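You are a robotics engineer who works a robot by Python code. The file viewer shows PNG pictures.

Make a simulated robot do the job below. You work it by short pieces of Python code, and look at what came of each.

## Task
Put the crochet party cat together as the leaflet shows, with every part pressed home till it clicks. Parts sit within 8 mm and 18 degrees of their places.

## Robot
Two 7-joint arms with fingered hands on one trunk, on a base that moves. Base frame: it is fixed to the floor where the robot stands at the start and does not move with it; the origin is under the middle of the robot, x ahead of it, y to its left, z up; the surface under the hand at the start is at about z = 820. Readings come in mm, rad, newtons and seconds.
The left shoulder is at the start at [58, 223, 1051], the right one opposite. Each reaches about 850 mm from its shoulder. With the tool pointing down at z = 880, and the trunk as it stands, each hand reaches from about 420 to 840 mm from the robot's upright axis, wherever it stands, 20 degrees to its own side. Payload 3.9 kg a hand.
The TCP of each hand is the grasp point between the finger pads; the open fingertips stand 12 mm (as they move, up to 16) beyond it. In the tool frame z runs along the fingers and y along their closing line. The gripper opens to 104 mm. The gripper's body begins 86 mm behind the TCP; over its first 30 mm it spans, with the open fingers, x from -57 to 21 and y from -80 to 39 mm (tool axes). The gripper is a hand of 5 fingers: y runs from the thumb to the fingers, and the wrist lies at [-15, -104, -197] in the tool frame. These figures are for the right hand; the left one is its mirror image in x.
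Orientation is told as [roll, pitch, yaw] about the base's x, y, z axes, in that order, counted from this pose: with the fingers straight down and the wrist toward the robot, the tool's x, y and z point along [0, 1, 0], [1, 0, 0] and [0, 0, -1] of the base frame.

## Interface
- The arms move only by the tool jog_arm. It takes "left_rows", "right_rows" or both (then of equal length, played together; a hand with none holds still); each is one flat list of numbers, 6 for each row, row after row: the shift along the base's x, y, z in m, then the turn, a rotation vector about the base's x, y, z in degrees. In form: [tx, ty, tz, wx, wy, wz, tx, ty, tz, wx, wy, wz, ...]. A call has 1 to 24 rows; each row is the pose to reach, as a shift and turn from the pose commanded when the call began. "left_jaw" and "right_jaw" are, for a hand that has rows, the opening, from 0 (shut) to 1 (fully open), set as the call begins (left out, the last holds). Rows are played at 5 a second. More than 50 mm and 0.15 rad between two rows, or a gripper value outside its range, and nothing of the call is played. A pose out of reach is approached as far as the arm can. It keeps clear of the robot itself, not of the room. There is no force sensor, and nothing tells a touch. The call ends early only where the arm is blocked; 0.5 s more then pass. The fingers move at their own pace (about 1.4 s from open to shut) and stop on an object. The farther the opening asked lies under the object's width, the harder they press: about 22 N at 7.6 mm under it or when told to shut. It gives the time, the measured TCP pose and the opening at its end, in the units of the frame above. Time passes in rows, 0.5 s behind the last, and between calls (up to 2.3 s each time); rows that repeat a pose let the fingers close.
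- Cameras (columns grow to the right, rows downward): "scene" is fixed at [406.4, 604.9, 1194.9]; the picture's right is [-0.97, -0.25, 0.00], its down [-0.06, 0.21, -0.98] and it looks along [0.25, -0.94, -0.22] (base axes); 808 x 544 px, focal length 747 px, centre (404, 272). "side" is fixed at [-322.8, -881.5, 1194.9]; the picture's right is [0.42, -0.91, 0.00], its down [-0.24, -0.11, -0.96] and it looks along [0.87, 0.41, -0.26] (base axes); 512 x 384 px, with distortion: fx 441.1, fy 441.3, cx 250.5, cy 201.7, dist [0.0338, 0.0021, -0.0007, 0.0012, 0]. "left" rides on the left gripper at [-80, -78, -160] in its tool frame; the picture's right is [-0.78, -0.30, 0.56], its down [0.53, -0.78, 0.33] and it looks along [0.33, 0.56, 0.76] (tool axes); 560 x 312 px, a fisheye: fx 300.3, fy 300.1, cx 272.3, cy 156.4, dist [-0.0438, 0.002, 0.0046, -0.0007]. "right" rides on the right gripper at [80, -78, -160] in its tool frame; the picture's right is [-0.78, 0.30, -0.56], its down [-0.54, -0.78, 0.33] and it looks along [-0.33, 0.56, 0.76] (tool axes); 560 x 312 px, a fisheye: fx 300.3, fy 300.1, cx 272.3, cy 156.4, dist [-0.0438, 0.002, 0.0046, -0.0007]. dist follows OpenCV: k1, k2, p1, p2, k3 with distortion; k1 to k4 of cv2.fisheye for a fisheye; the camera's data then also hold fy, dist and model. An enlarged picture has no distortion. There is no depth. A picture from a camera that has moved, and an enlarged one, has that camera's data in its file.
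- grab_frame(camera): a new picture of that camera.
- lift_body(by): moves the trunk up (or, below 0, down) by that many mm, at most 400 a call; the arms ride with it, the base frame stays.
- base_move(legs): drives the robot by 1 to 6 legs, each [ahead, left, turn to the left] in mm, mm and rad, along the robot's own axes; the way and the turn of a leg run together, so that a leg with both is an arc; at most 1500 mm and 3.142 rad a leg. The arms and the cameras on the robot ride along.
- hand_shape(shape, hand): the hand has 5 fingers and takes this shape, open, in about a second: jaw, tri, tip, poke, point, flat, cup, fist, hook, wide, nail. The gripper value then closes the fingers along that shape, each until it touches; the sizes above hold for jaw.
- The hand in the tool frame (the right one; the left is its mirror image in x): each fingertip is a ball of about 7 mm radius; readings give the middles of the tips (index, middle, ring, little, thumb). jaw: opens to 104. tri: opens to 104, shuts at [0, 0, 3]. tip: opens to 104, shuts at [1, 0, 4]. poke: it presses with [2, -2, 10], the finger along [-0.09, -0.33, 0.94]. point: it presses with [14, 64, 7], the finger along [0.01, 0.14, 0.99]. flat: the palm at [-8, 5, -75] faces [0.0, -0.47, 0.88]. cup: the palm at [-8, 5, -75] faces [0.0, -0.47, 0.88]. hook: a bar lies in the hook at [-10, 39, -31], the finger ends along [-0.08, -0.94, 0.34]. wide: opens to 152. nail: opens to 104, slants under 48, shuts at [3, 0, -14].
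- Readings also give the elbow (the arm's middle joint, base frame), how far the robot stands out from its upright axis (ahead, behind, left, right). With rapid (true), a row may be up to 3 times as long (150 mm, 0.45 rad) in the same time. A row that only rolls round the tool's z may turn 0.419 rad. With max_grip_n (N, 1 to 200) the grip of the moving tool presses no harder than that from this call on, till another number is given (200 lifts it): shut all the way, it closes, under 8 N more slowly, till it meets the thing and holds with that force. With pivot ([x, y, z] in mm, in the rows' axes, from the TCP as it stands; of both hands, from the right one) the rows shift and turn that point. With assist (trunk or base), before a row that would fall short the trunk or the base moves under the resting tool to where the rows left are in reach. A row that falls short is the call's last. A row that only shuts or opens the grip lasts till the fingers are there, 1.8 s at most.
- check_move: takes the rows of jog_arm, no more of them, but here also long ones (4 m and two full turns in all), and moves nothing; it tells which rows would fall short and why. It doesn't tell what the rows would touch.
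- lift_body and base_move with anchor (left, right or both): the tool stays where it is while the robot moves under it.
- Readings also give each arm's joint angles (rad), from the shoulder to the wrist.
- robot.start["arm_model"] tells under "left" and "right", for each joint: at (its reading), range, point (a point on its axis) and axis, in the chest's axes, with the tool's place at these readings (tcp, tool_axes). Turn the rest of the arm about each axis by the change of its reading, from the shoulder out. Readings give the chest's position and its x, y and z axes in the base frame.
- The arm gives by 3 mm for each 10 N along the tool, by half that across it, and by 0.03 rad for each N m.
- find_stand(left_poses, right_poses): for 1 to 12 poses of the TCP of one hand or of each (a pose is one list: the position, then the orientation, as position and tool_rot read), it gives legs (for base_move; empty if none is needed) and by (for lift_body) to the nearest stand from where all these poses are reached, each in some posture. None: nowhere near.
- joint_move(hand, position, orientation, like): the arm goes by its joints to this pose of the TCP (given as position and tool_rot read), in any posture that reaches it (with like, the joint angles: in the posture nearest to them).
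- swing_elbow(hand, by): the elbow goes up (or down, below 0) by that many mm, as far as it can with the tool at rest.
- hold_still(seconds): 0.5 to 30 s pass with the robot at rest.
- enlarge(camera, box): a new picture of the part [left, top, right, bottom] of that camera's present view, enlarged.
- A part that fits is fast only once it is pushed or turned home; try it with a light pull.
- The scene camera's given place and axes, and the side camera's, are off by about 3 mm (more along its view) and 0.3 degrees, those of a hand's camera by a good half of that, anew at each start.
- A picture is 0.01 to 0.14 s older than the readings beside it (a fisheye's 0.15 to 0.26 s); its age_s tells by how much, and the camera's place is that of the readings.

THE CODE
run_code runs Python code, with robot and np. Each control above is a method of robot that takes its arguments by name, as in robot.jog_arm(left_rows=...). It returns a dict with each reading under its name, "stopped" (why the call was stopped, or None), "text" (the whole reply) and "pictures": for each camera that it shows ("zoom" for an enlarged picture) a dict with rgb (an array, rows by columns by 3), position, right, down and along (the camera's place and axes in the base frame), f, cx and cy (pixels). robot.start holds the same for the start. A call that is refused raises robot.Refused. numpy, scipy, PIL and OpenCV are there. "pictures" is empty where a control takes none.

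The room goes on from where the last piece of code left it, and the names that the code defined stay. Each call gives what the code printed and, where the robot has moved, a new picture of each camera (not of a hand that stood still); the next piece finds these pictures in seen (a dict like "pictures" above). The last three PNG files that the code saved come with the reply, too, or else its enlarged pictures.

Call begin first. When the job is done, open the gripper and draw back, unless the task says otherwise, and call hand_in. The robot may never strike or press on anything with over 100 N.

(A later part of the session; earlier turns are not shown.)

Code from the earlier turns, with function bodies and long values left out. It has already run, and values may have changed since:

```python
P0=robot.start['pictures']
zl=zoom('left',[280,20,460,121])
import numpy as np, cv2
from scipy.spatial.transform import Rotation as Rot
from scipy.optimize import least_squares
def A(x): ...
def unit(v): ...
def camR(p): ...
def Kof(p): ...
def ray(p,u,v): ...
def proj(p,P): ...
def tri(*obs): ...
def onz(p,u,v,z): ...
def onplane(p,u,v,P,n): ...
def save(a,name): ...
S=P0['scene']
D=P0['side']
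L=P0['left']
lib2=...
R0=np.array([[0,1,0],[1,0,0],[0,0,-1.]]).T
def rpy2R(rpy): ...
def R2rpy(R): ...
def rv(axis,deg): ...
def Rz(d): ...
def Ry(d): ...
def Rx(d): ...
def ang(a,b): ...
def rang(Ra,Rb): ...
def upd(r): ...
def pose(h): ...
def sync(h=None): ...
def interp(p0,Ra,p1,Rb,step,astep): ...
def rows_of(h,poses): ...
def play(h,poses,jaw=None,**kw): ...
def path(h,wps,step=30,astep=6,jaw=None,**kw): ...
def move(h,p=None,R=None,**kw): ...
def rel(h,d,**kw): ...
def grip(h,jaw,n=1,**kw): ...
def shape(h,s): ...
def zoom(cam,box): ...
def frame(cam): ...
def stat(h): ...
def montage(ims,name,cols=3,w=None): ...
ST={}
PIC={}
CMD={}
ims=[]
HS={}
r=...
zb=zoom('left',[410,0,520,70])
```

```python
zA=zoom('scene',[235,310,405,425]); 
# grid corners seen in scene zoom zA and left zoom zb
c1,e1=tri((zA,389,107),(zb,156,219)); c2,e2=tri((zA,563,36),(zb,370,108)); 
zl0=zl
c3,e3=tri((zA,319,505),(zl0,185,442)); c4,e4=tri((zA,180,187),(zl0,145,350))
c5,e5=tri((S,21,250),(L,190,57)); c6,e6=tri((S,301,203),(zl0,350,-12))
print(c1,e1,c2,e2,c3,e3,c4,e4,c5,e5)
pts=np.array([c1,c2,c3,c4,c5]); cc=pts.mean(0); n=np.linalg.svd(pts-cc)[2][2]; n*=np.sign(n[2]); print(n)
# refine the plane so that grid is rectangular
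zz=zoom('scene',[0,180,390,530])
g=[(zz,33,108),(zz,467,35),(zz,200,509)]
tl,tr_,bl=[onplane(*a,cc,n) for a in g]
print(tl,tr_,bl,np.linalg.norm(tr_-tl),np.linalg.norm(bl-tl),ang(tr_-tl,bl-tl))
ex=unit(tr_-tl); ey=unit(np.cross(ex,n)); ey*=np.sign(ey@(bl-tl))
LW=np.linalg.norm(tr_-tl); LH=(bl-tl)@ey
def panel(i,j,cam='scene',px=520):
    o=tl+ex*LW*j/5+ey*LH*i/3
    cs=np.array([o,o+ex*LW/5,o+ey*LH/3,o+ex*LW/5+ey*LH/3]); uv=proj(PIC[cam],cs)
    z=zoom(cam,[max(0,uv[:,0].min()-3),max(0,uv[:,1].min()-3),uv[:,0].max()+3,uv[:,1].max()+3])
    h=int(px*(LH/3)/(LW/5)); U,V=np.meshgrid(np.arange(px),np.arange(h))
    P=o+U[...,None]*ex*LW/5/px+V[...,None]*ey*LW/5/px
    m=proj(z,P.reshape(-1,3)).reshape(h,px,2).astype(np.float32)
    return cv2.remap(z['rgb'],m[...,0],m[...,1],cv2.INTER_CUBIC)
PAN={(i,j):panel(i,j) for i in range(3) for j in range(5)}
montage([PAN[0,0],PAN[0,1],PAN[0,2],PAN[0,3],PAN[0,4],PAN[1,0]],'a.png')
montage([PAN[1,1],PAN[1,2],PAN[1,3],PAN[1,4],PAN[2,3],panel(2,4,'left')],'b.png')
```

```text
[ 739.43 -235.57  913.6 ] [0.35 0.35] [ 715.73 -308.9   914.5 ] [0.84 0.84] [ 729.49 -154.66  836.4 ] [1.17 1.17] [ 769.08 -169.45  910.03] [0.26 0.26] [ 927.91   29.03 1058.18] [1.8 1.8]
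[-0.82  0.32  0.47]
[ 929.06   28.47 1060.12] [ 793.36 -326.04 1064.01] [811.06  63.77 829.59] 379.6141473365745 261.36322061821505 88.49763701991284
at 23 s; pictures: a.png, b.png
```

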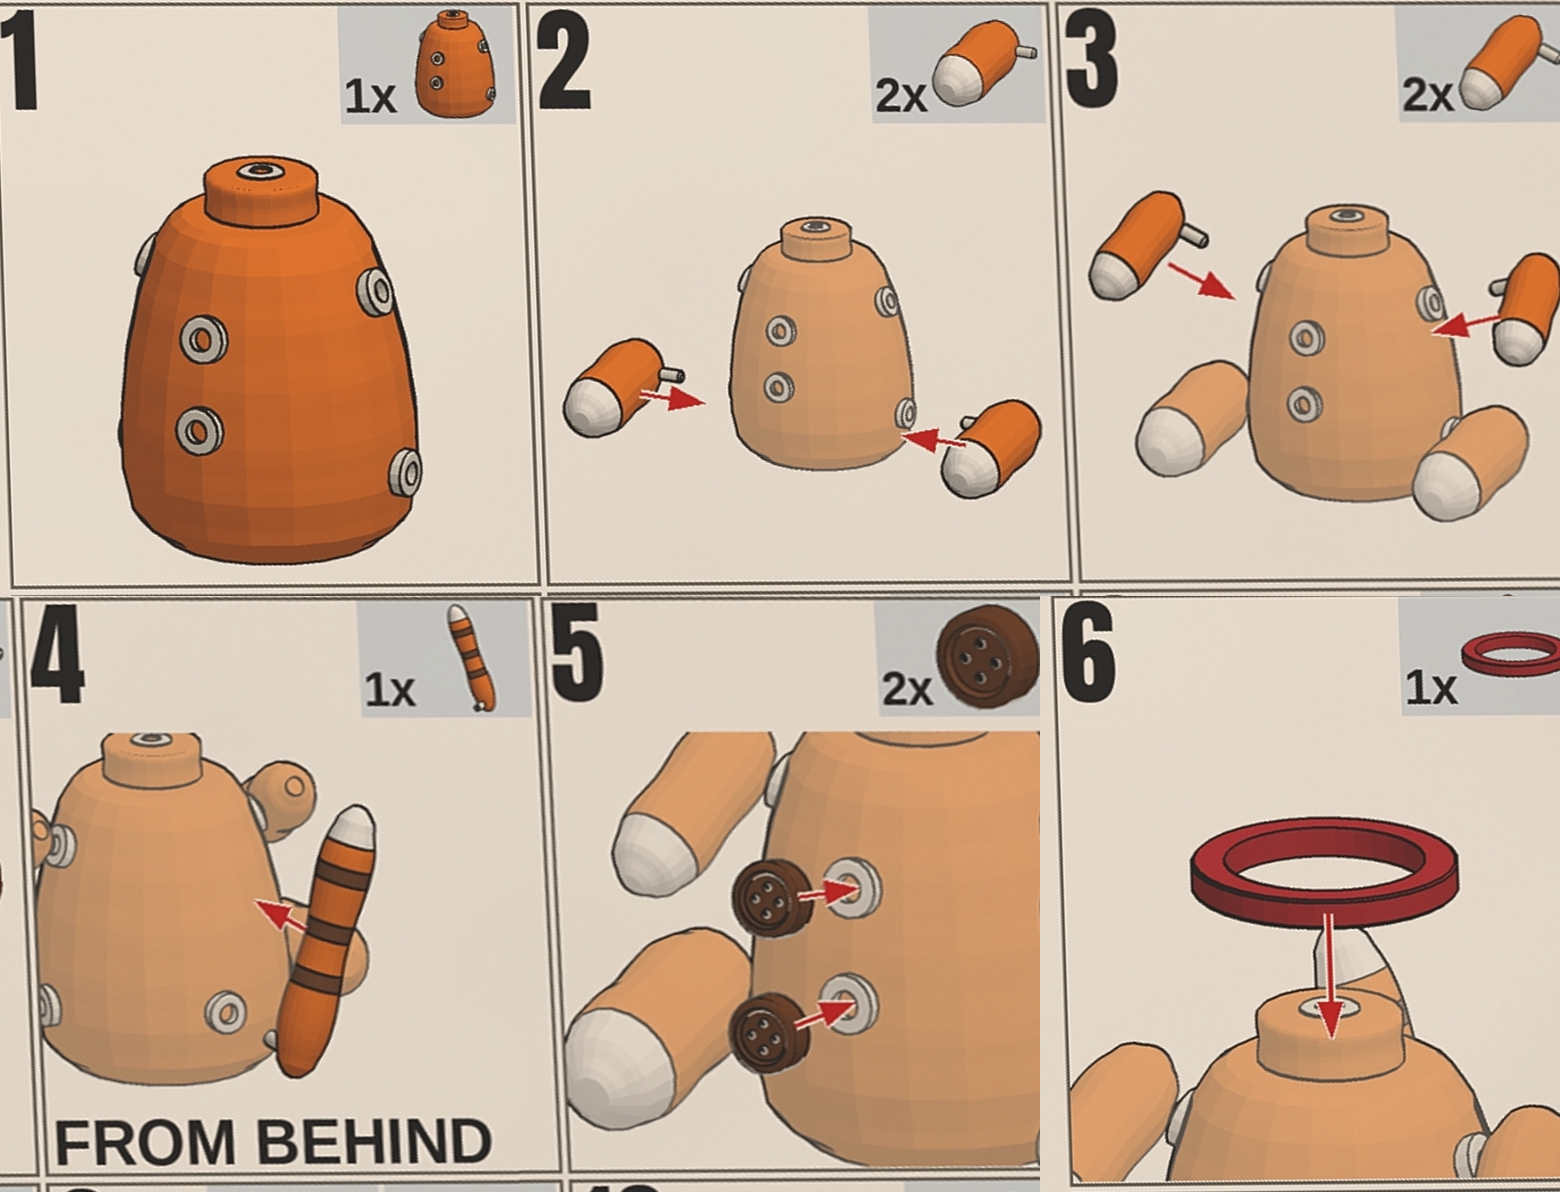

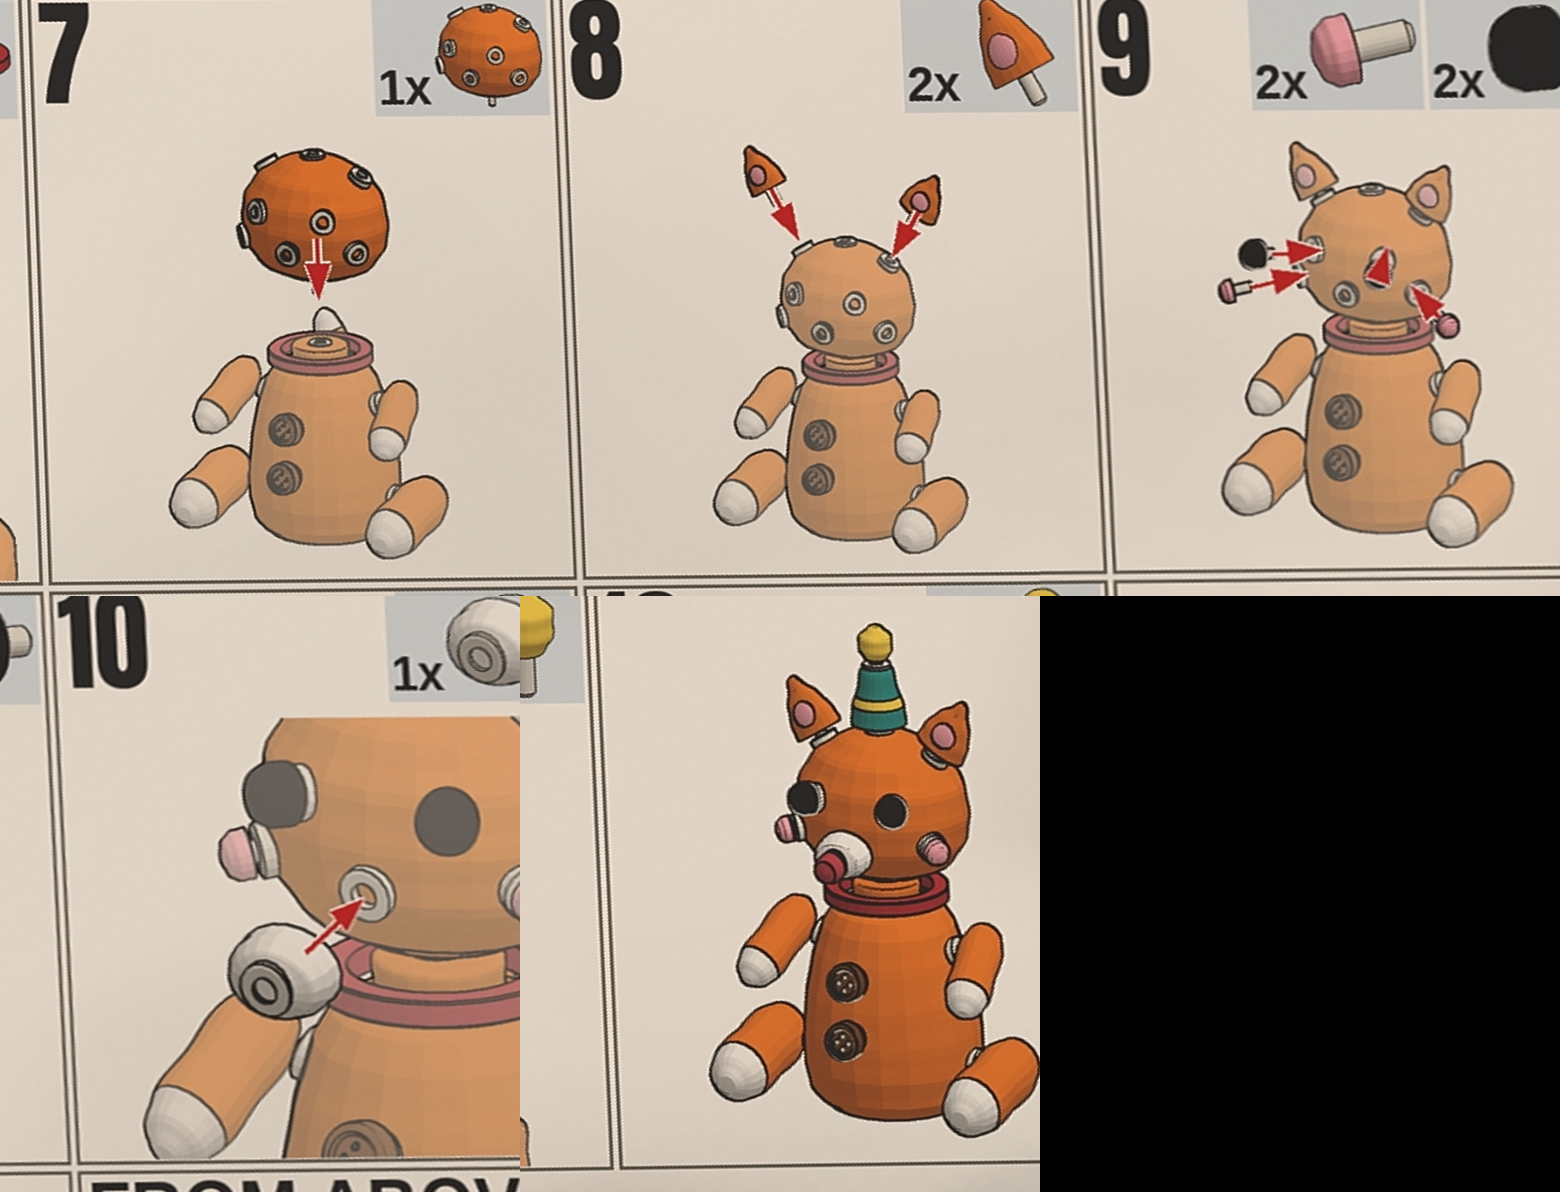

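```python
lib3=r'''
SZ={'scene':(808,544),'side':(512,384),'left':(560,312),'right':(560,312)}
CAMT={'left':(A([-80,-78,-160]),np.array([[-0.78,-0.30,0.56],[0.53,-0.78,0.33],[0.33,0.56,0.76]]).T),
      'right':(A([80,-78,-160]),np.array([[-0.78,0.30,-0.56],[-0.54,-0.78,0.33],[-0.33,0.56,0.76]]).T)}
def camnow(cam):
    if cam in ('scene','side'): return P0[cam]
    p,R=pose(cam); t,C=CAMT[cam]; M=R@C; d=dict(P0[cam]); d.update(position=p+R@t,right=M[:,0],down=M[:,1],along=M[:,2]); return d
def zat(cam,P,mm=20):
    c=camnow(cam); u,v=proj(c,P); d=np.linalg.norm(A(P)-c['position']); W,H=SZ[cam]
    hv=max(mm*c['f']/d,8); hu=hv*(W/H if cam in('scene','side') else 1)
    u=np.clip(u,hu,W-hu); v=np.clip(v,hv,H-hv)
    z=zoom(cam,[u-hu,v-hv,u+hu,v+hv]); z['cam']=cam
    if cam in ('left','right'): z['tool']=pose(cam)
    return z
def darkdisc(z,uv,rad,dbg=None):
    # dark disc inside a white ring near uv
    im=cv2.GaussianBlur(z['rgb'],(0,0),1.2).astype(float)
    mn=im.min(2); mx=im.max(2)
    white=((mn>0.62*mx)&(mn>95)).astype(np.uint8)
    dark=((mx<88)&(mx-mn<0.45*mx+6)).astype(np.uint8)
    dark=cv2.morphologyEx(dark,cv2.MORPH_OPEN,np.ones((3,3),np.uint8))
    n,lab,st,ce=cv2.connectedComponentsWithStats(dark); best=None
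    for i in range(1,n):
        if st[i,4]<30 or np.linalg.norm(ce[i]-uv)>rad: continue
        m=(lab==i).astype(np.uint8); k=int(max(5,np.sqrt(st[i,4])*0.5))
        ring=cv2.dilate(m,np.ones((2*k+1,2*k+1),np.uint8))-cv2.dilate(m,np.ones((k//2*2+1,k//2*2+1),np.uint8))
        s=(white*ring).sum()/max(1,ring.sum())
        if s>0.4 and (best is None or np.linalg.norm(ce[i]-uv)<best[0]): best=(np.linalg.norm(ce[i]-uv),ce[i],st[i,4],m)
    return None if best is None else best[1]
'''
open('lib3.py','w').write(lib3); exec(lib3)
for h in ['left','right']:
    p=A(robot.start[h+'_position']);R=rpy2R(robot.start[h+'_tool_rot']); c=P0[h]
    CAMT[h]=(R.T@(c['position']-p), R.T@camR(c)); print(CAMT[h])
frame('left'); pa=panel(2,4,'left')
LM={'neck':A([624.5,-114.2,925.5]),'b1':A([592,-102.2,889.1]),'b2':A([588,-100.7,866.5])}
CAL=[]
def obs(cam,names,mm=30,show=None):
    out={}
    for nme in names:
        P=LM[nme]; z=zat(cam,P,mm/3 if cam!='side' else mm/2); uv=proj(z,P)
        c=darkdisc(z,uv,8*z['f']/np.linalg.norm(P-z['position']))
        if show is not None:
            im=z['rgb'].copy()
            if c is not None: cv2.drawMarker(im,tuple(int(round(x)) for x in c),(0,255,0),0,15,2)
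            show.append(im)
        if c is not None:
            out[nme]=c; zz={k:v for k,v in z.items() if k!='rgb'}; CAL.append((cam,zz,nme,c,CMD[cam] if cam in CMD else None))
    return out
sh=[]
for cam in ['scene','side','left']: print(obs(cam,LM,show=sh))
montage(sh,'m.png',cols=3,w=300); save(pa,'a.png')
```

```text
(array([ -82.04,  -77.16, -160.61]), array([[-0.78,  0.53,  0.33],
       [-0.3 , -0.78,  0.56],
       [ 0.56,  0.33,  0.76]]))
(array([  78.84,  -77.1 , -161.28]), array([[-0.78, -0.53, -0.33],
       [ 0.3 , -0.78,  0.55],
       [-0.56,  0.33,  0.76]]))
{'b1': array([425.34, 282.  ]), 'b2': array([424.62, 298.35])}
{'b1': array([265.3 , 177.12]), 'b2': array([266.51, 184.91])}
{'neck': array([247.24, 269.09]), 'b1': array([258.11, 277.23]), 'b2': array([260.16, 278.52])}
at 23 s; pictures: m.png, a.png
```

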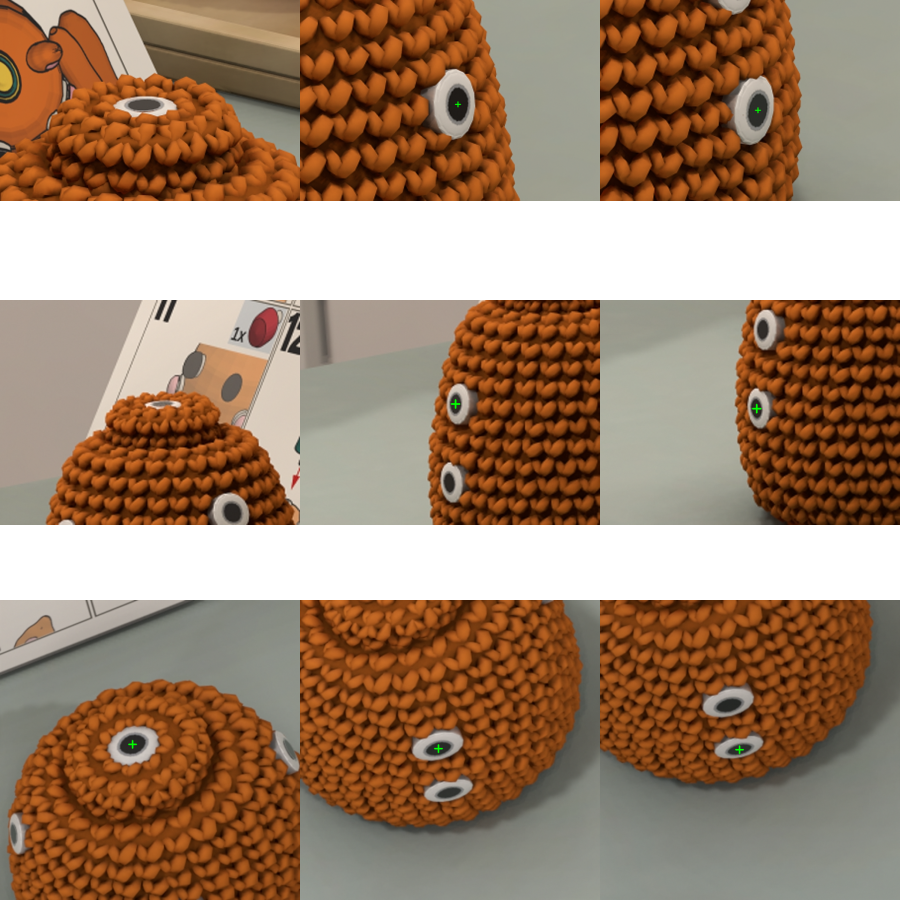

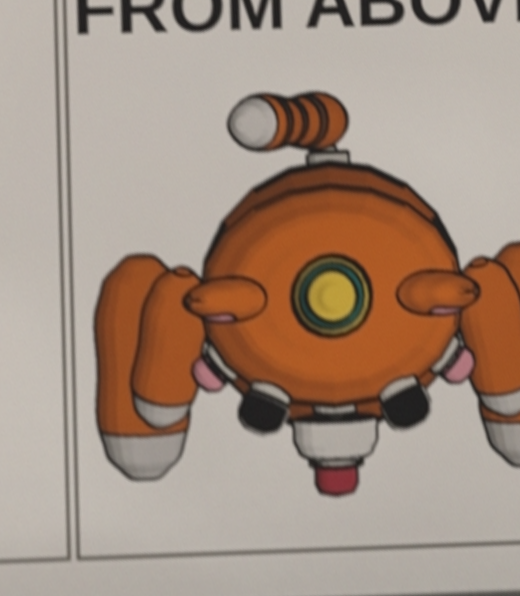

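```python
TH=-20.4
def lookpose(h,P,dist,R):
    # TCP position so that the camera looks at P, a bit to the outer side of the hand
    t,C=CAMT[h]; d=C@unit([0.3 if h=='left' else -0.3,0,1]); return A(P)-R@(t+d*dist)
poses=[]
for (yaw,pit,rol,dist) in [(-20,0,0,330),(-20,-15,0,300),(-45,-20,0,300),(0,-20,0,300),(-20,-30,-15,300),(-20,-25,15,320),(-20,0,0,330)]:
    R=Rz(yaw)@Ry(pit)@Rx(rol)@R0; p=lookpose('left',[605,-108,900],dist,R); poses.append((p,R)); print(p)
r=robot.check_move(left_rows=rows_of('left',poses)); print(r['text'])
```

```text
[ 555.89  -37.11 1032.8 ]
[545.51 -30.21 987.77]
[578.77  -7.17 980.24]
[515.16 -55.25 980.24]
[543.7   -2.24 948.47]
[501.91 -52.4  992.53]
[ 555.89  -37.11 1032.8 ]
every row is in reach
left fingertips at the last pose, as now bent (base frame): [[568.0, -41.0, 1030.0], [555.0, -27.0, 1081.0], [557.0, -11.0, 1089.0], [560.0, 0.0, 1096.0], [541.0, -31.0, 1031.0]]
at 23 s; pictures: scene, side
```

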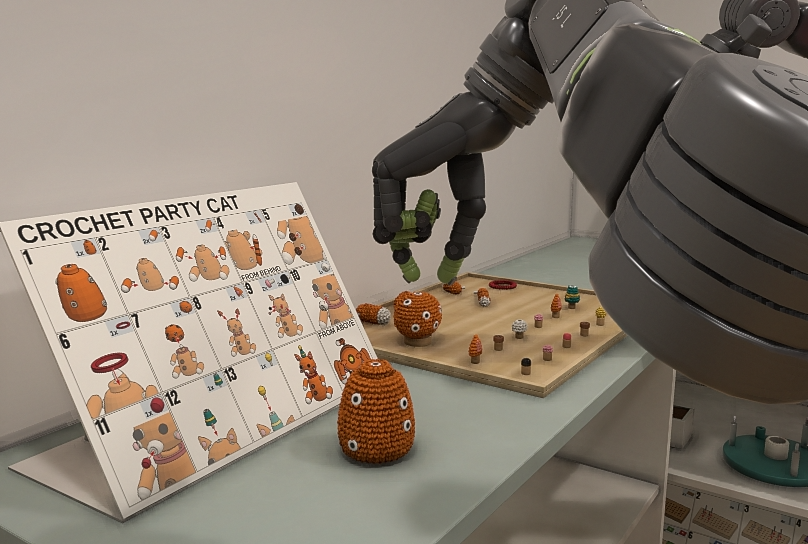

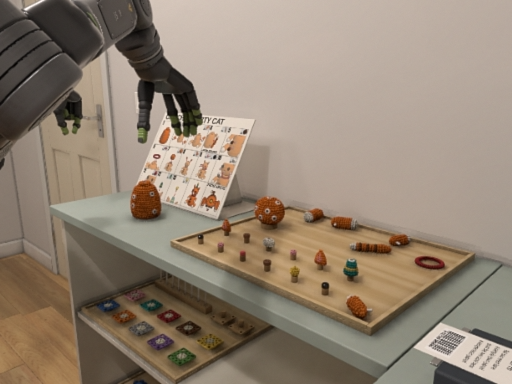

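```python
sync('left')
sh=[]
for p,R in poses:
    move('left',p,R); upd(robot.hold_still(seconds=0.5))
    o=obs('left',LM,show=sh); z=CAL[-1][1]
    pr,Rr=pose('left')
    print(list(o),'read-cmd',pr-p,round(rang(Rr,R),2),'cam in tool',Rr.T@(z['position']-pr),'chest',ST['chest position'])
montage(sh,'m.png',cols=6,w=200)
```

```text
['neck', 'b1', 'b2'] read-cmd [ 2.31 -1.59 -4.7 ] 0.17 cam in tool [ -79.74  -78.61 -160.74] chest [18.1, -1.9, 1060.0]
['neck', 'b1', 'b2'] read-cmd [ 0.39 -2.69 -3.27] 0.06 cam in tool [ -80.97  -76.97 -159.46] chest [19.5, -1.4, 1058.9]
['b1', 'b2'] read-cmd [ 1.93 -2.93 -3.14] 0.3 cam in tool [ -79.63  -77.89 -161.64] chest [18.9, -2.3, 1056.5]
['neck', 'b1', 'b2'] read-cmd [ 1.04 -1.85 -4.14] 0.37 cam in tool [ -80.7   -78.77 -160.  ] chest [19.4, -3.2, 1056.6]
['neck', 'b1', 'b2'] read-cmd [ 1.7  -0.66 -4.77] 0.3 cam in tool [ -80.26  -77.58 -161.99] chest [19.6, -0.6, 1055.7]
['neck', 'b1', 'b2'] read-cmd [ 1.19 -1.   -4.13] 0.13 cam in tool [ -80.35  -78.06 -159.77] chest [19.3, -2.4, 1056.1]
['neck', 'b1', 'b2'] read-cmd [ 0.61 -1.49 -3.9 ] 0.16 cam in tool [ -79.94  -77.23 -160.3 ] chest [18.5, -2.3, 1054.3]
at 38 s; pictures: scene, left, side, m.png
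```

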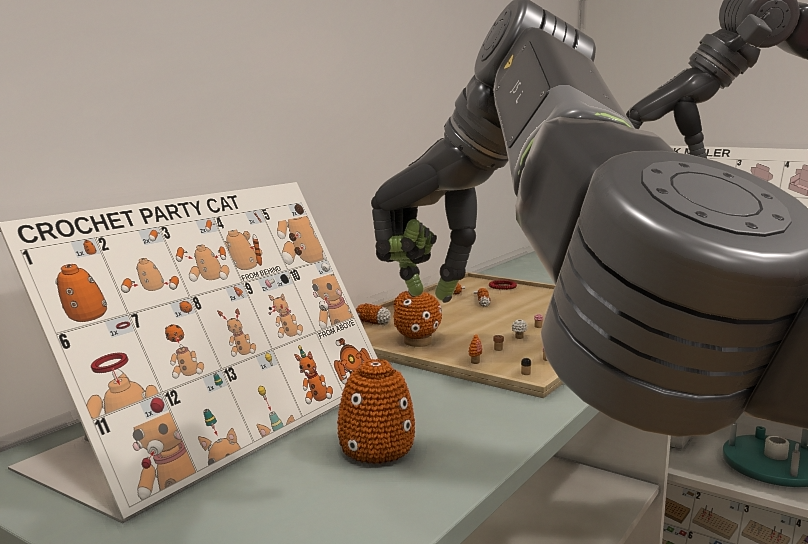

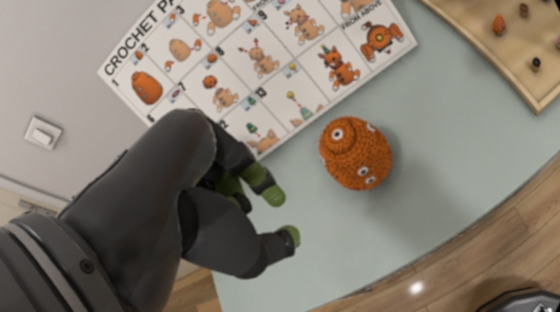

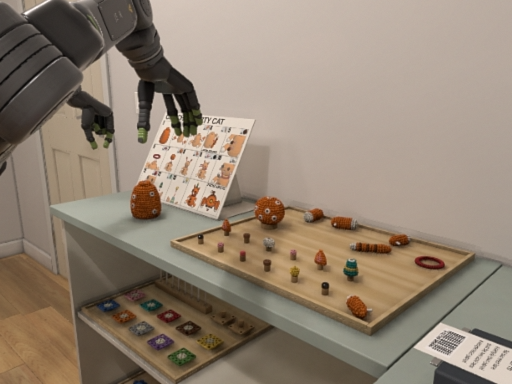

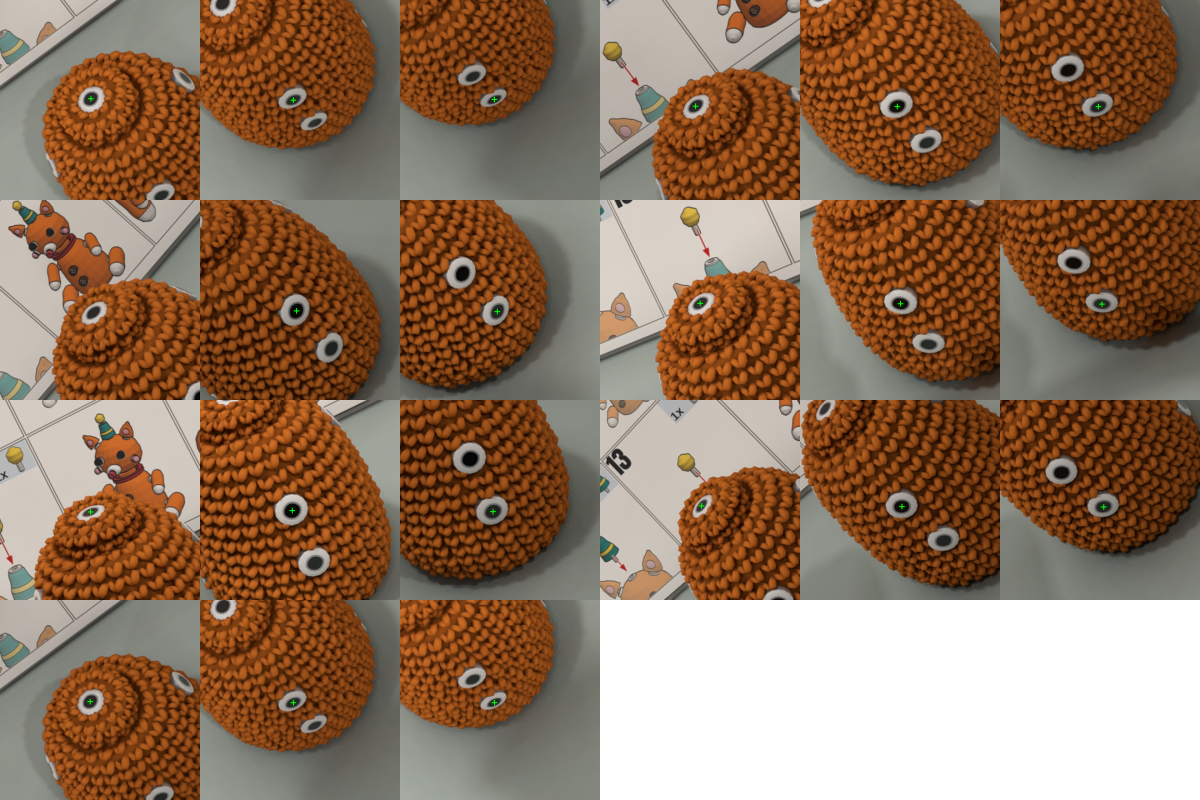

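```python
D_=[c for c in CAL if c[0]=='left'][3:]
names=['neck','b1','b2']
def fit(mode):
    def res(x):
        out=[]
        for cam,z,nme,c,cmd in D_:
            X=x[6+3*names.index(nme):9+3*names.index(nme)]
            t,C=A([-80,-78,-160.]),CAMT['left'][1]
            if mode=='pic': o,M=z['position'],camR(z); Rt=M@C.T
            elif mode=='cmd': Rt=cmd[1]; o=cmd[0]+Rt@t; M=Rt@C
            else: Rt=z['tool'][1]; o=z['tool'][0]+Rt@t; M=Rt@C
            o=o+Rt@x[:3]; M=M@Rot.from_rotvec(x[3:6]/1000).as_matrix()
            q=M.T@(X-o); d=unit([(c[0]-z['cx'])/z['f'],(c[1]-z['cy'])/z['f'],1])
            out+=list(np.cross(q,d)[:2])
        return np.r_[out,x[:3]/2*0.3,x[3:6]/4*0.3]
    s=least_squares(res,np.r_[np.zeros(6),np.concatenate([LM[n] for n in names])])
    r=res(s.x)[:-6]; print(mode,'rms',r.std().round(3),s.x); print(r.reshape(-1,2).T)
for m in ['pic','cmd','read']: fit(m)
print(tri(*[(c[1],*c[3]) for c in CAL if c[0] in('scene','side') and c[2]=='b1']))
print(tri(*[(c[1],*c[3]) for c in CAL if c[0] in('scene','side') and c[2]=='b2']))
for c in D_[::3]:
    print(c[4][1].T@(c[1]['position']-c[4][0]), c[1]['position']-c[4][0]-c[4][1]@A([-80,-78,-160.]), Rot.from_matrix(camR(c[1])@(c[4][1]@CAMT['left'][1]).T).as_rotvec()*1000)
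```

```text
pic rms 0.501 [  -0.39    1.44   -0.84    5.17    3.25   -3.72  632.84 -114.03  920.89  597.74 -101.88  884.23  593.89 -100.75  859.99]
[[-0.2  -0.15 -0.12  0.16  0.11  0.1  -0.07 -0.15 -0.84 -0.8  -0.69  1.17  1.1   1.06 -0.39 -0.53 -0.54  0.16  0.27  0.29]
 [-0.6  -0.37 -0.34  0.58  0.6   0.61 -0.25 -0.17  0.39  0.29  0.2  -0.51 -0.52 -0.51  0.51  0.34  0.3  -0.31 -0.11 -0.09]]
cmd rms 0.632 [  -0.28    5.49    0.26   -8.61    3.07    3.26  630.16 -109.02  924.66  595.37  -96.67  888.47  591.35  -95.27  864.59]
[[ 0.66  0.51  0.46 -0.78 -0.53 -0.51 -1.05 -1.08 -1.04 -0.7  -0.69  0.35  0.87  0.94  0.79  0.95  0.98 -0.09 -0.04 -0.12]
 [ 0.34  0.59  0.68 -0.46 -0.49 -0.43  0.38  0.26  0.12  0.08  0.12  0.73  0.46  0.36  0.    0.01  0.09 -1.   -0.89 -0.91]]
read rms 0.345 [   0.07    1.18   -0.42    1.71    5.22    0.44  631.97 -112.28  918.69  596.17  -99.96  882.81  592.17  -98.72  858.74]
[[ 0.57  0.66  0.69 -0.11 -0.37 -0.45  0.22  0.18 -0.11 -0.04  0.03  0.2   0.22  0.29 -0.1  -0.22 -0.25 -0.52 -0.44 -0.46]
 [-0.06 -0.09 -0.08  0.43  0.38  0.43  0.23  0.24  0.37  0.43  0.43 -0.19 -0.49 -0.56 -0.31 -0.25 -0.22 -0.23 -0.22 -0.21]]
(array([ 591.74, -103.32,  890.04]), array([2.09, 2.09]))
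(array([ 587.84, -101.89,  866.18]), array([2.11, 2.11]))
[ -80.77  -76.05 -155.8 ] [ 1.57 -1.39 -4.2 ] [-0.66 -2.54  2.62]
[ -83.53  -76.6  -155.87] [ 1.07 -4.14 -3.63] [-0.07 -1.34  1.17]
[ -80.25  -75.72 -157.56] [ 1.92 -2.28 -1.51] [-2.27 -0.98  2.29]
[ -81.65  -79.99 -155.81] [-0.44 -1.65 -4.61] [-3.32 -5.09 -3.99]
[ -79.38  -78.08 -157.06] [ 1.29 -0.64 -2.64] [-3.07  0.82  0.23]
[ -81.99  -78.17 -155.85] [ 1.36 -1.4  -4.17] [ 0.74  1.92 -1.49]
[ -80.81  -76.46 -156.4 ] [ 1.17 -1.29 -3.6 ] [-5.37 -0.94 -1.39]
at 38 s; pictures: none, as the robot has not moved
```

```python
lib4=r'''
TH=-20.4
RT=Rz(TH); OT=A([626.,-113.,820.])
def W(p): return OT+RT@A(p)          # table frame -> base
def Tt(p): return RT.T@(A(p)-OT)
def WR(R): return RT@R
AM=robot.start['arm_model']
def fk(h,q,full=False):
    m=AM[h]; R=np.eye(3); t=np.zeros(3); pts=[]; axs=[]
    for i in range(7):
        a=unit(m['axis'][i]); p=A(m['point'][i]); pts.append(R@p+t); axs.append(R@a)
        Ri=Rot.from_rotvec(a*(q[i]-m['at'][i])).as_matrix(); t=R@(p-Ri@p)+t; R=R@Ri
    P=R@A(m['tcp'])+t; Rt=R@A(m['tool_axes']).T
    return (P,Rt,np.array(pts),np.array(axs)) if full else (P,Rt)
def chest(): return A(ST['chest position']),A(ST['chest axes']).T
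def chest_at(X,Y,head=0,dz=0):
    C=Rz(TH+head); return W([X,Y,0])*[1,1,0]+C@[20,-4,1057+dz], C@Ry(9.5)
def ik(h,P,R,ch=None,q0=None,it=60):
    cp,cR=ch or chest(); Pc=cR.T@(A(P)-cp); Rc=cR.T@R
    rg=A(AM[h]['range']); q=A(q0 if q0 is not None else ST[h+'_joint angles']).copy(); mid=rg.mean(1); hw=(rg[:,1]-rg[:,0])/2
    for k in range(it):
        p,Rt,pts,axs=fk(h,q,True)
        e=np.r_[(Pc-p)/300,Rot.from_matrix(Rc@Rt.T).as_rotvec()]
        J=np.vstack([np.cross(axs,p-pts).T/300,axs.T])
        Ji=J.T@np.linalg.inv(J@J.T+1e-3*np.eye(6)); u=(q-mid)/hw
        dq=Ji@e+(np.eye(7)-Ji@J)@(-0.4*u**3*(k<it-8))
        dq*=min(1,0.4/np.abs(dq).max()); q=np.clip(q+dq,rg[:,0],rg[:,1])
    p,Rt,pts,axs=fk(h,q,True)
    return dict(q=q,err=np.linalg.norm(Pc-p)+5*rang(Rc,Rt),marg=np.minimum(q-rg[:,0],rg[:,1]-q).min(),elbow=cp+cR@pts[3],wrist=cp+cR@pts[5])
def toolR(z,y):
    z=unit(z); y=A(y); y=unit(y-z*(y@z)); return np.stack([np.cross(y,z),y,z],1)
'''
open('lib4.py','w').write(lib4); exec(lib4)
for h in ['left','right']:
    cp,cR=chest(); p,R=fk(h,ST[h+'_joint angles']); print(cp+cR@p,pose(h)[0],rang(cR@R,pose(h)[1]))
def rep(n,h,p,R,ch):
    s=ik(h,W(p),WR(R),ch); print(f"{n:14s} err {s['err']:5.1f} marg {s['marg']:.2f} q",s['q'],'elb',Tt(s['elbow']).round(),'wr',Tt(s['wrist']).round())
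s45=np.sqrt(.5)
for X,Y,dz in [(-600,-60,0),(-540,-150,0),(-520,-250,0)]:
    ch=chest_at(X,Y,0,dz); print(X,Y,dz)
    rep('L hold','left',[0,0,58],toolR([0,-.87,-.5],[1,0,0]),ch)
    rep('R leg','right',[-20,-62,28],toolR([0,.5,-.87],[1,0,0]),ch)
    rep('R btn front','right',[-45,0,50],toolR([.7,0,-.7],[0,-1,0]),ch)
    rep('R btn side','right',[0,-45,50],toolR([0,.7,-.7],[1,0,0]),ch)
    rep('R eye2','right',[-35,-640,35],toolR([0,.5,-.87],[1,0,0]),ch)
    rep('R eye1','right',[-35,-290,35],toolR([0,.5,-.87],[1,0,0]),ch)
    rep('R far','right',[290,-500,25],toolR([0,0,-1],[1,0,0]),ch)
```

```text
[ 553.52  -36.95 1029.63] [ 556.5  -38.6 1028.9] 0.2001332335908218
[ 340.27 -392.99 1098.26] [ 342.2 -395.1 1096.9] 0.13972579507234198
-600 -60 0
L hold         err   0.0 marg 0.81 q [ 0.96  0.65 -0.71  1.7   1.21 -0.77  1.01] elb [-339.  348.   53.] wr [-105.  179.  143.]
R leg          err  59.0 marg 0.00 q [-1.14  2.57  1.09  1.76  0.98 -0.62  1.86] elb [-264. -448.  298.] wr [-119. -204.  193.]
R btn front    err 364.4 marg 0.00 q [-1.15  2.57  1.43  1.79  1.08 -2.01  3.  ] elb [-264. -446.  301.] wr [-136. -172.  290.]
R btn side     err 199.0 marg 0.00 q [-0.87  2.57  0.58  1.75  2.83  0.24  0.45] elb [-291. -453.  361.] wr [-109. -297.  176.]
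R eye2         err   0.0 marg 0.52 q [ 1.25  0.97 -0.26  0.56  1.42 -1.48 -0.47] elb [-365. -552.  161.] wr [-139. -751.  199.]
R eye1         err   0.0 marg 0.36 q [-0.79  2.19  0.62  1.82  1.72 -0.29  0.91] elb [-370. -545.  333.] wr [-139. -401.  199.]
R far          err 326.8 marg 0.00 q [-1.15  2.44  1.25  0.5   2.1  -0.65 -0.19] elb [-286. -482.  292.] wr [   2. -569.  325.]
-540 -150 0
L hold         err   0.0 marg 0.62 q [ 0.73  0.92 -0.51  1.89  1.45 -0.75  0.86] elb [-357.  326.   65.] wr [-105.  179.  143.]
R leg          err 196.8 marg 0.00 q [-1.15  2.57  1.23  1.91  0.81 -0.89  2.13] elb [-204. -537.  297.] wr [-101. -262.  222.]
R btn front    err 470.8 marg 0.00 q [-1.15  2.57  1.44  1.89  1.32 -2.01  3.  ] elb [-204. -536.  301.] wr [-102. -251.  288.]
R btn side     err 280.0 marg 0.00 q [-0.8   2.57  0.62  1.97  2.86  0.55  0.26] elb [-241. -543.  379.] wr [-102. -350.  191.]
R eye2         err   0.0 marg 0.77 q [ 0.49  1.21  0.    1.39  1.72 -1.23 -0.02] elb [-426. -682.  130.] wr [-139. -751.  199.]
R eye1         err   0.0 marg 0.32 q [-0.82  2.25  0.73  2.12  0.91 -0.45  1.83] elb [-294. -622.  338.] wr [-139. -401.  199.]
R far          err 381.5 marg 0.00 q [-1.15  2.57  1.6   0.03  1.91 -0.96 -0.56] elb [-205. -536.  304.] wr [  36. -709.  367.]
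-520 -250 0
L hold         err   0.0 marg 0.71 q [ 0.45  0.89 -0.03  1.81  1.65 -1.02  0.54] elb [-384.  225.   37.] wr [-105.  179.  143.]
R leg          err 390.9 marg 0.00 q [-1.15  2.57  1.3   1.92  0.77 -1.08  2.3 ] elb [-184. -637.  298.] wr [ -84. -356.  243.]
R btn front    err 599.5 marg 0.00 q [-1.15  2.57  1.44  1.87  1.44 -2.01  3.  ] elb [-184. -636.  301.] wr [ -76. -353.  289.]
R btn side     err 504.3 marg 0.00 q [-0.94  2.57  0.99  2.04  2.86  0.92 -0.37] elb [-202. -639.  349.] wr [-111. -378.  224.]
R eye2         err   0.0 marg 0.72 q [ 0.58  1.54 -0.49  1.79  1.9  -0.76  0.24] elb [-437. -802.  222.] wr [-139. -751.  199.]
R eye1         err   0.0 marg 0.09 q [-0.99  2.47  0.96  2.16  0.76 -0.7   2.15] elb [-212. -664.  331.] wr [-139. -401.  199.]
R far          err 169.6 marg 0.00 q [-1.15  2.57  0.96  0.83  1.85 -0.7   0.42] elb [-184. -639.  292.] wr [ 114. -614.  245.]
at 38 s; pictures: none, as the robot has not moved
```

```python
SEEDS=[[1.5,0.5,-1,1.5,1.2,-1.2,1],[0.9,0.7,-0.6,1.7,1.2,-0.8,1.0],[1.5,1.2,-0.5,1.2,1.5,-1.2,0],[1.8,0.4,-1.5,1.3,0.5,-1,2]]
def ikm(h,P,R,ch=None):
    ss=[ik(h,P,R,ch,q0) for q0 in SEEDS]; return min(ss,key=lambda s:round(s['err'])-s['marg'])
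def rep(n,h,p,R,ch):
    s=ikm(h,W(p),WR(R),ch); print(f"{n:14s} err {s['err']:5.1f} marg {s['marg']:.2f} q",s['q'],'elb',Tt(s['elbow']).round(),'wr',Tt(s['wrist']).round())
for X,Y,dz in [(-600,-60,0),(-560,-150,100),(-520,-150,150)]:
    ch=chest_at(X,Y,0,dz); print(X,Y,dz)
    rep('L hold','left',[0,0,58],toolR([0,-.87,-.5],[1,0,0]),ch)
    rep('R leg','right',[-20,-62,28],toolR([0,.5,-.87],[1,0,0]),ch)
    rep('R btn front','right',[-45,0,50],toolR([.7,0,-.7],[0,-1,0]),ch)
    rep('R btn front2','right',[-45,0,50],toolR([.7,0,-.7],[.7,0,.7]),ch)
    rep('R btn side','right',[0,-45,50],toolR([0,.7,-.7],[1,0,0]),ch)
    rep('R eye2','right',[-35,-640,35],toolR([0,.5,-.87],[1,0,0]),ch)
    rep('R eye1','right',[-35,-290,35],toolR([0,.5,-.87],[1,0,0]),ch)
    rep('R far','right',[290,-500,25],toolR([0,0,-1],[1,0,0]),ch)
```

```text
-600 -60 0
L hold         err   0.0 marg 0.81 q [ 0.94  0.63 -0.68  1.7   1.2  -0.79  0.99] elb [-339.  344.   47.] wr [-105.  179.  143.]
R leg          err   0.0 marg 0.76 q [ 1.27  0.49 -1.08  1.76  0.8  -1.17  1.3 ] elb [-272. -424.  107.] wr [-124. -173.  192.]
R btn front    err  73.2 marg 0.00 q [ 0.89 -0.4  -0.76  1.33 -0.9  -2.01  2.2 ] elb [-333. -144.   20.] wr [-172.   75.  153.]
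R btn front2   err   0.0 marg 0.34 q [ 0.7  -0.06 -0.95  1.87 -0.74 -1.34  0.89] elb [-365. -250.  -43.] wr [-258.  -15.  116.]
R btn side     err   0.0 marg 0.83 q [ 1.17  0.47 -0.94  1.69  0.88 -0.98  1.26] elb [-283. -420.   81.] wr [-104. -195.  179.]
R eye2         err   0.0 marg 0.52 q [ 1.25  0.97 -0.26  0.56  1.42 -1.48 -0.47] elb [-365. -552.  161.] wr [-139. -751.  199.]
R eye1         err   0.0 marg 0.70 q [ 1.11  1.05 -0.86  1.82  1.28 -0.98  0.82] elb [-390. -561.  140.] wr [-139. -401.  199.]
R far          err 179.0 marg 0.00 q [ 1.64  0.29 -1.14  0.03  1.29 -0.92 -0.34] elb [-223. -361.  209.] wr [  63. -455.  178.]
-560 -150 100
L hold         err   0.0 marg 0.84 q [ 0.54  0.67 -0.36  1.68  1.42 -0.79  0.52] elb [-389.  269.   94.] wr [-105.  179.  143.]
R leg          err   0.0 marg 0.63 q [ 0.98  0.23 -1.06  1.68  0.41 -1.17  1.34] elb [-260. -434.  117.] wr [-124. -173.  192.]
R btn front    err 185.1 marg 0.00 q [ 0.84 -0.4  -0.99  0.97 -0.72 -2.01  2.62] elb [-307. -232.  109.] wr [-145.   24.  116.]
R btn front2   err   0.0 marg 0.18 q [ 0.56 -0.22 -1.11  1.52 -1.04 -1.26  1.2 ] elb [-371. -287.   43.] wr [-258.  -15.  116.]
R btn side     err   0.0 marg 0.63 q [ 0.91  0.23 -0.95  1.63  0.5  -0.93  1.32] elb [-274. -435.  103.] wr [-104. -195.  179.]
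R eye2         err   0.0 marg 0.84 q [ 0.5   1.02 -0.05  1.22  1.61 -1.16 -0.2 ] elb [-426. -654.  178.] wr [-139. -751.  199.]
R eye1         err   0.0 marg 0.56 q [ 0.83  0.86 -0.86  1.95  0.82 -0.94  1.08] elb [-352. -614.  164.] wr [-139. -401.  199.]
R far          err 119.2 marg 0.00 q [ 1.5   0.19 -1.21  0.03  1.37 -0.76 -0.24] elb [-184. -419.  262.] wr [ 103. -485.  189.]
-520 -150 150
L hold         err   0.0 marg 0.79 q [ 0.36  0.68 -0.34  1.72  1.45 -0.7   0.41] elb [-392.  272.  130.] wr [-104.  179.  143.]
R leg          err   0.0 marg 0.62 q [ 0.76  0.22 -1.01  1.75  0.25 -1.15  1.3 ] elb [-270. -429.  120.] wr [-124. -173.  192.]
R btn front    err 179.4 marg 0.00 q [ 0.66 -0.4  -1.02  0.99 -0.84 -1.99  2.68] elb [-311. -231.  127.] wr [-159.   30.  110.]
R btn front2   err   0.0 marg 0.20 q [ 0.41 -0.2  -1.15  1.49 -1.2  -1.22  1.31] elb [-375. -292.   76.] wr [-258.  -15.  116.]
R btn side     err   0.0 marg 0.63 q [ 0.72  0.22 -0.91  1.69  0.36 -0.9   1.3 ] elb [-281. -433.  114.] wr [-104. -195.  179.]
R eye2         err   0.0 marg 0.88 q [ 0.26  0.96  0.13  1.29  1.6  -1.12 -0.27] elb [-423. -645.  200.] wr [-139. -751.  199.]
R eye1         err   0.0 marg 0.50 q [ 0.6   0.86 -0.78  2.01  0.68 -0.88  1.09] elb [-354. -615.  185.] wr [-139. -401.  199.]
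R far          err  74.1 marg 0.04 q [ 1.43  0.22 -1.21  0.07  1.41 -0.69 -0.26] elb [-151. -429.  291.] wr [ 131. -495.  202.]
at 38 s; pictures: none, as the robot has not moved
```

```python
for uv in [(60,290),(52,260),(35,225),(10,205)]:
    print([onz(P0['right'],*uv,z).round() for z in (100,250)])
print('shelf', Tt(onz(D,78,310,600)), Tt(onz(D,178,380,600)))
move('left',[480,190,1100],R0); stat('left')
s=ikm('right',[480,-260,1100],R0); print(s)
r=upd(robot.joint_move(hand='right',position=[480,-260,1100],orientation=[0,0,0],like=[float(x) for x in s['q']]))
CMD['right']=(A([480,-260,1100]),R0.copy()); stat('right'); print(ST['stands out'],ST['right_elbow'],ST['chest position'])
```

```text
[array([  99., -238.,  100.]), array([ 121., -248.,  250.])]
[array([ 183., -165.,  100.]), array([ 194., -184.,  250.])]
[array([257., -45., 100.]), array([258., -80., 250.])]
[array([257.,  86., 100.]), array([258.,  34., 250.])]
shelf [-198.53   37.99 -220.  ] [-177.57 -387.99 -220.  ]
left pos [ 479.7  188.2 1095.1] rpy [ 0.11  0.11 -0.11] gap 14.5 err [-0.3 -1.8 -4.9] 0.2 q [2.084, 0.813, -1.189, 1.899, 1.431, -1.789, 1.03]
{'q': array([ 2.11,  1.  , -1.22,  1.88,  1.47, -1.73,  0.85]), 'err': np.float64(2.2269309653897588e-13), 'marg': np.float64(0.27275173831801625), 'elbow': array([ 234.23, -485.71, 1131.56]), 'wrist': array([ 375.54, -275.03, 1297.29])}
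right pos [ 479.5 -260.5 1100. ] rpy [0.06 0.23 0.23] gap 103.8 err [-0.5 -0.5  0. ] 0.33 q [2.032, 0.977, -1.121, 1.881, 1.44, -1.778, 0.845]
[557.0, 422.0, 523.0, 561.0] [244.6, -483.2, 1121.9] [18.0, 0.7, 1063.3]
at 44 s; pictures: scene, right, left, side
```

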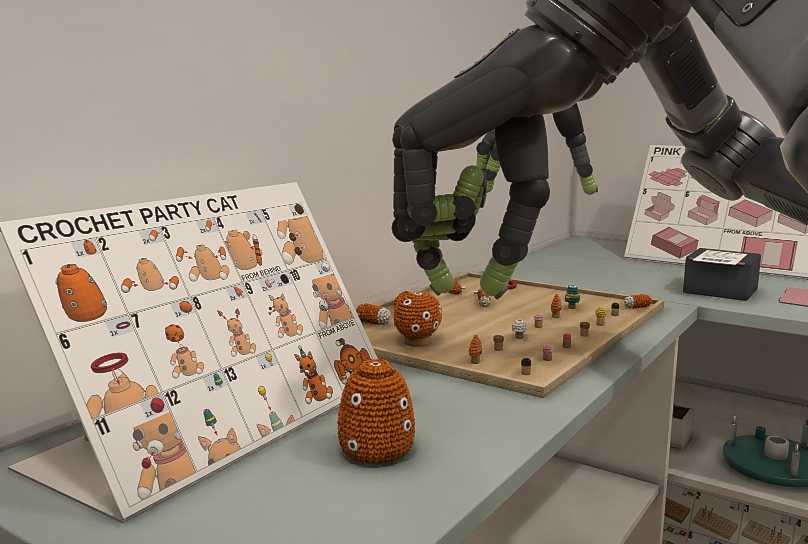

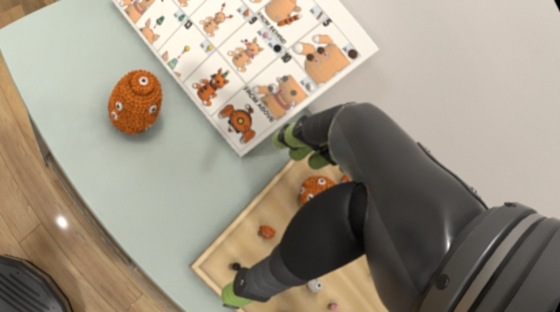

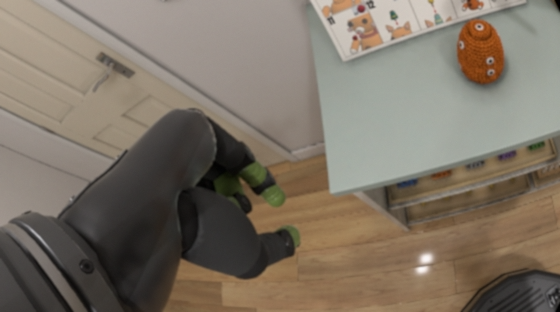

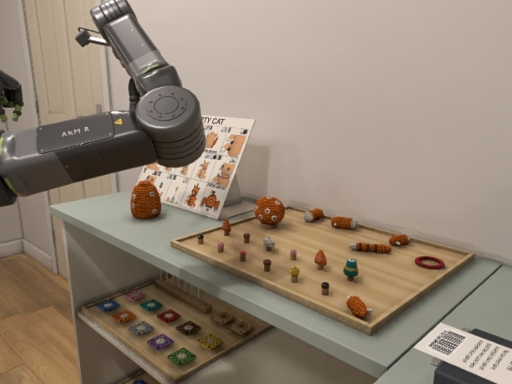

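```python
def goto(X,Y,head=0,**kw):
    x,y,hd=ST['robot x, y, heading']; tgt=W([X,Y,0])[:2]-[x,y]
    c,s=np.cos(hd),np.sin(hd); a=c*tgt[0]+s*tgt[1]; l=-s*tgt[0]+c*tgt[1]; dh=np.radians(TH+head)-hd
    legs=[]
    if np.hypot(a,l)>3: legs.append([float(a),float(l),0.])
    if abs(dh)>0.01: legs.append([0.,0.,float(dh)])
    if legs:
        r=upd(robot.base_move(legs=legs,**kw)); sync()
    x,y,hd=ST['robot x, y, heading']; print('base at',Tt([x,y,820])[:2].round(),round(np.degrees(hd)-TH,1))
goto(-520,-280)
shape('right','tip'); grip('right',0.15)
stat('left');stat('right')
print(Tt(pose('right')[0]))
```

```text
base at [-513. -286.] -0.5
left pos [ 558.1 -193.3 1094.4] rpy [ -0.06  -0.17 -20.51] gap 14.5 err [ 0.  -0.2  0. ] 0.19 q [2.056, 0.815, -1.169, 1.911, 1.415, -1.791, 1.035]
right pos [ 400.3 -614.2 1100.6] rpy [  0.06   0.17 -20.28] gap 16.4 err [ 0.  -0.3  0. ] 0.0 q [2.032, 0.977, -1.121, 1.883, 1.44, -1.778, 0.846]
[ -36.84 -548.44  280.6 ]
at 50 s; pictures: scene, right, left, side
```

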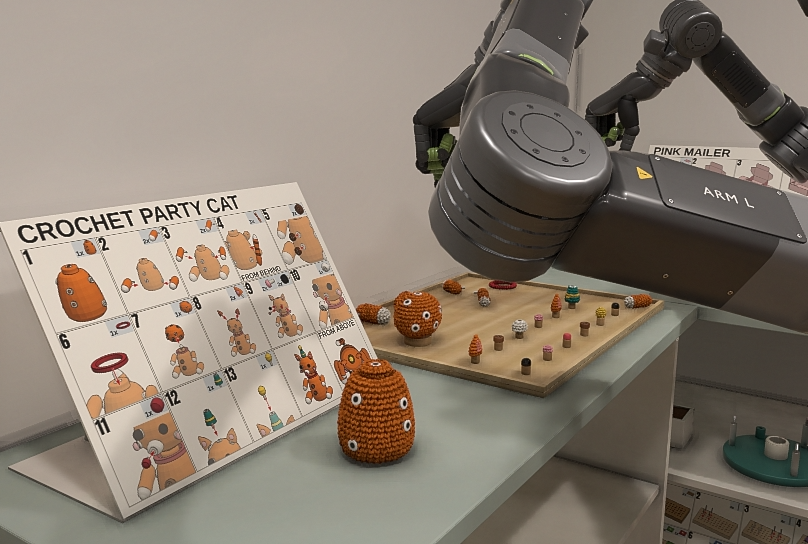

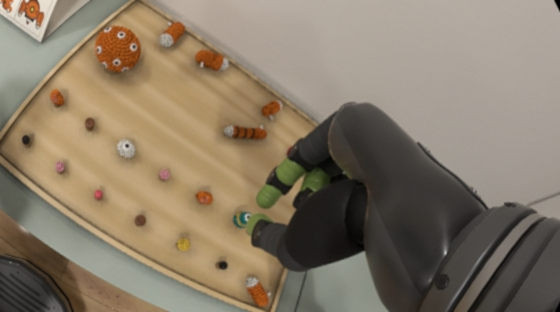

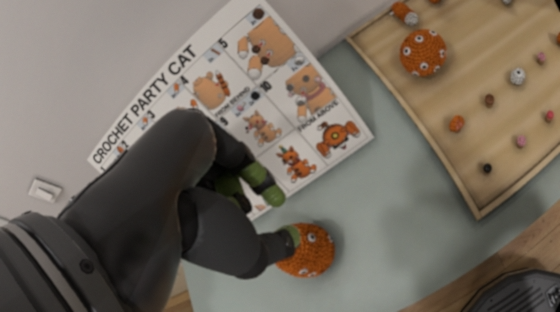

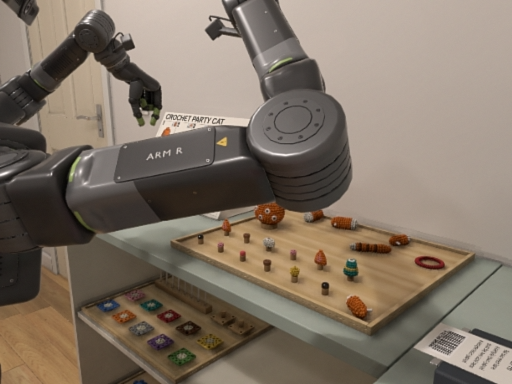

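```python
Hc=tri((S,417,314),(D,270,211))[0]; print(Hc,Tt(Hc))
zs=[zat(c,Hc,48) for c in ['scene','side','left','right']]
def grid(z,step=50):
    im=z['rgb'].copy()
    for u in range(0,im.shape[1],step):
        cv2.line(im,(u,0),(u,6),(255,255,0),1); cv2.putText(im,str(u),(u+2,16),0,0.35,(255,255,0),1)
    for v in range(0,im.shape[0],step):
        cv2.line(im,(0,v),(6,v),(255,255,0),1); cv2.putText(im,str(v),(8,v+4),0,0.35,(255,255,0),1)
    return im
def discs(z):
    im=cv2.GaussianBlur(z['rgb'],(0,0),1.0).astype(float)
    mn=im.min(2); mx=im.max(2)
    white=((mn>0.62*mx)&(mn>90)).astype(np.uint8)
    dark=((mx<92)&(mx-mn<0.4*mx+6)).astype(np.uint8)
    dark=cv2.morphologyEx(dark,cv2.MORPH_OPEN,np.ones((3,3),np.uint8))
    n,lab,st,ce=cv2.connectedComponentsWithStats(dark); out=[]
    for i in range(1,n):
        if st[i,4]<20 or st[i,4]>20000: continue
        m=(lab==i).astype(np.uint8); k=int(max(3,np.sqrt(st[i,4])*0.45))
        ring=cv2.dilate(m,cv2.getStructuringElement(2,(2*k+1,2*k+1)))-cv2.dilate(m,cv2.getStructuringElement(2,(k//2*2+1,k//2*2+1)))
        if (white*ring).sum()/max(1,ring.sum())>0.5: out.append(ce[i])
    return np.array(out).reshape(-1,2)
def mark(z,pts,col=(0,255,0),lab=True,im=None):
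    im=z['rgb'].copy() if im is None else im
    for i,c in enumerate(pts):
        if not np.all(np.abs(c)<1e5): continue
        c=tuple(int(round(x)) for x in c); cv2.drawMarker(im,c,col,0,11,1)
        if lab: cv2.putText(im,str(i),(c[0]+8,c[1]-8),0,0.6,col,2)
    return im
ds=[discs(z) for z in zs]
montage([mark(z,d) for z,d in zip(zs,ds)],'m.png',cols=2)
```

```text
[ 667.82 -473.72  877.25] [ 164.93 -323.52   57.25]
at 50 s; pictures: m.png
```

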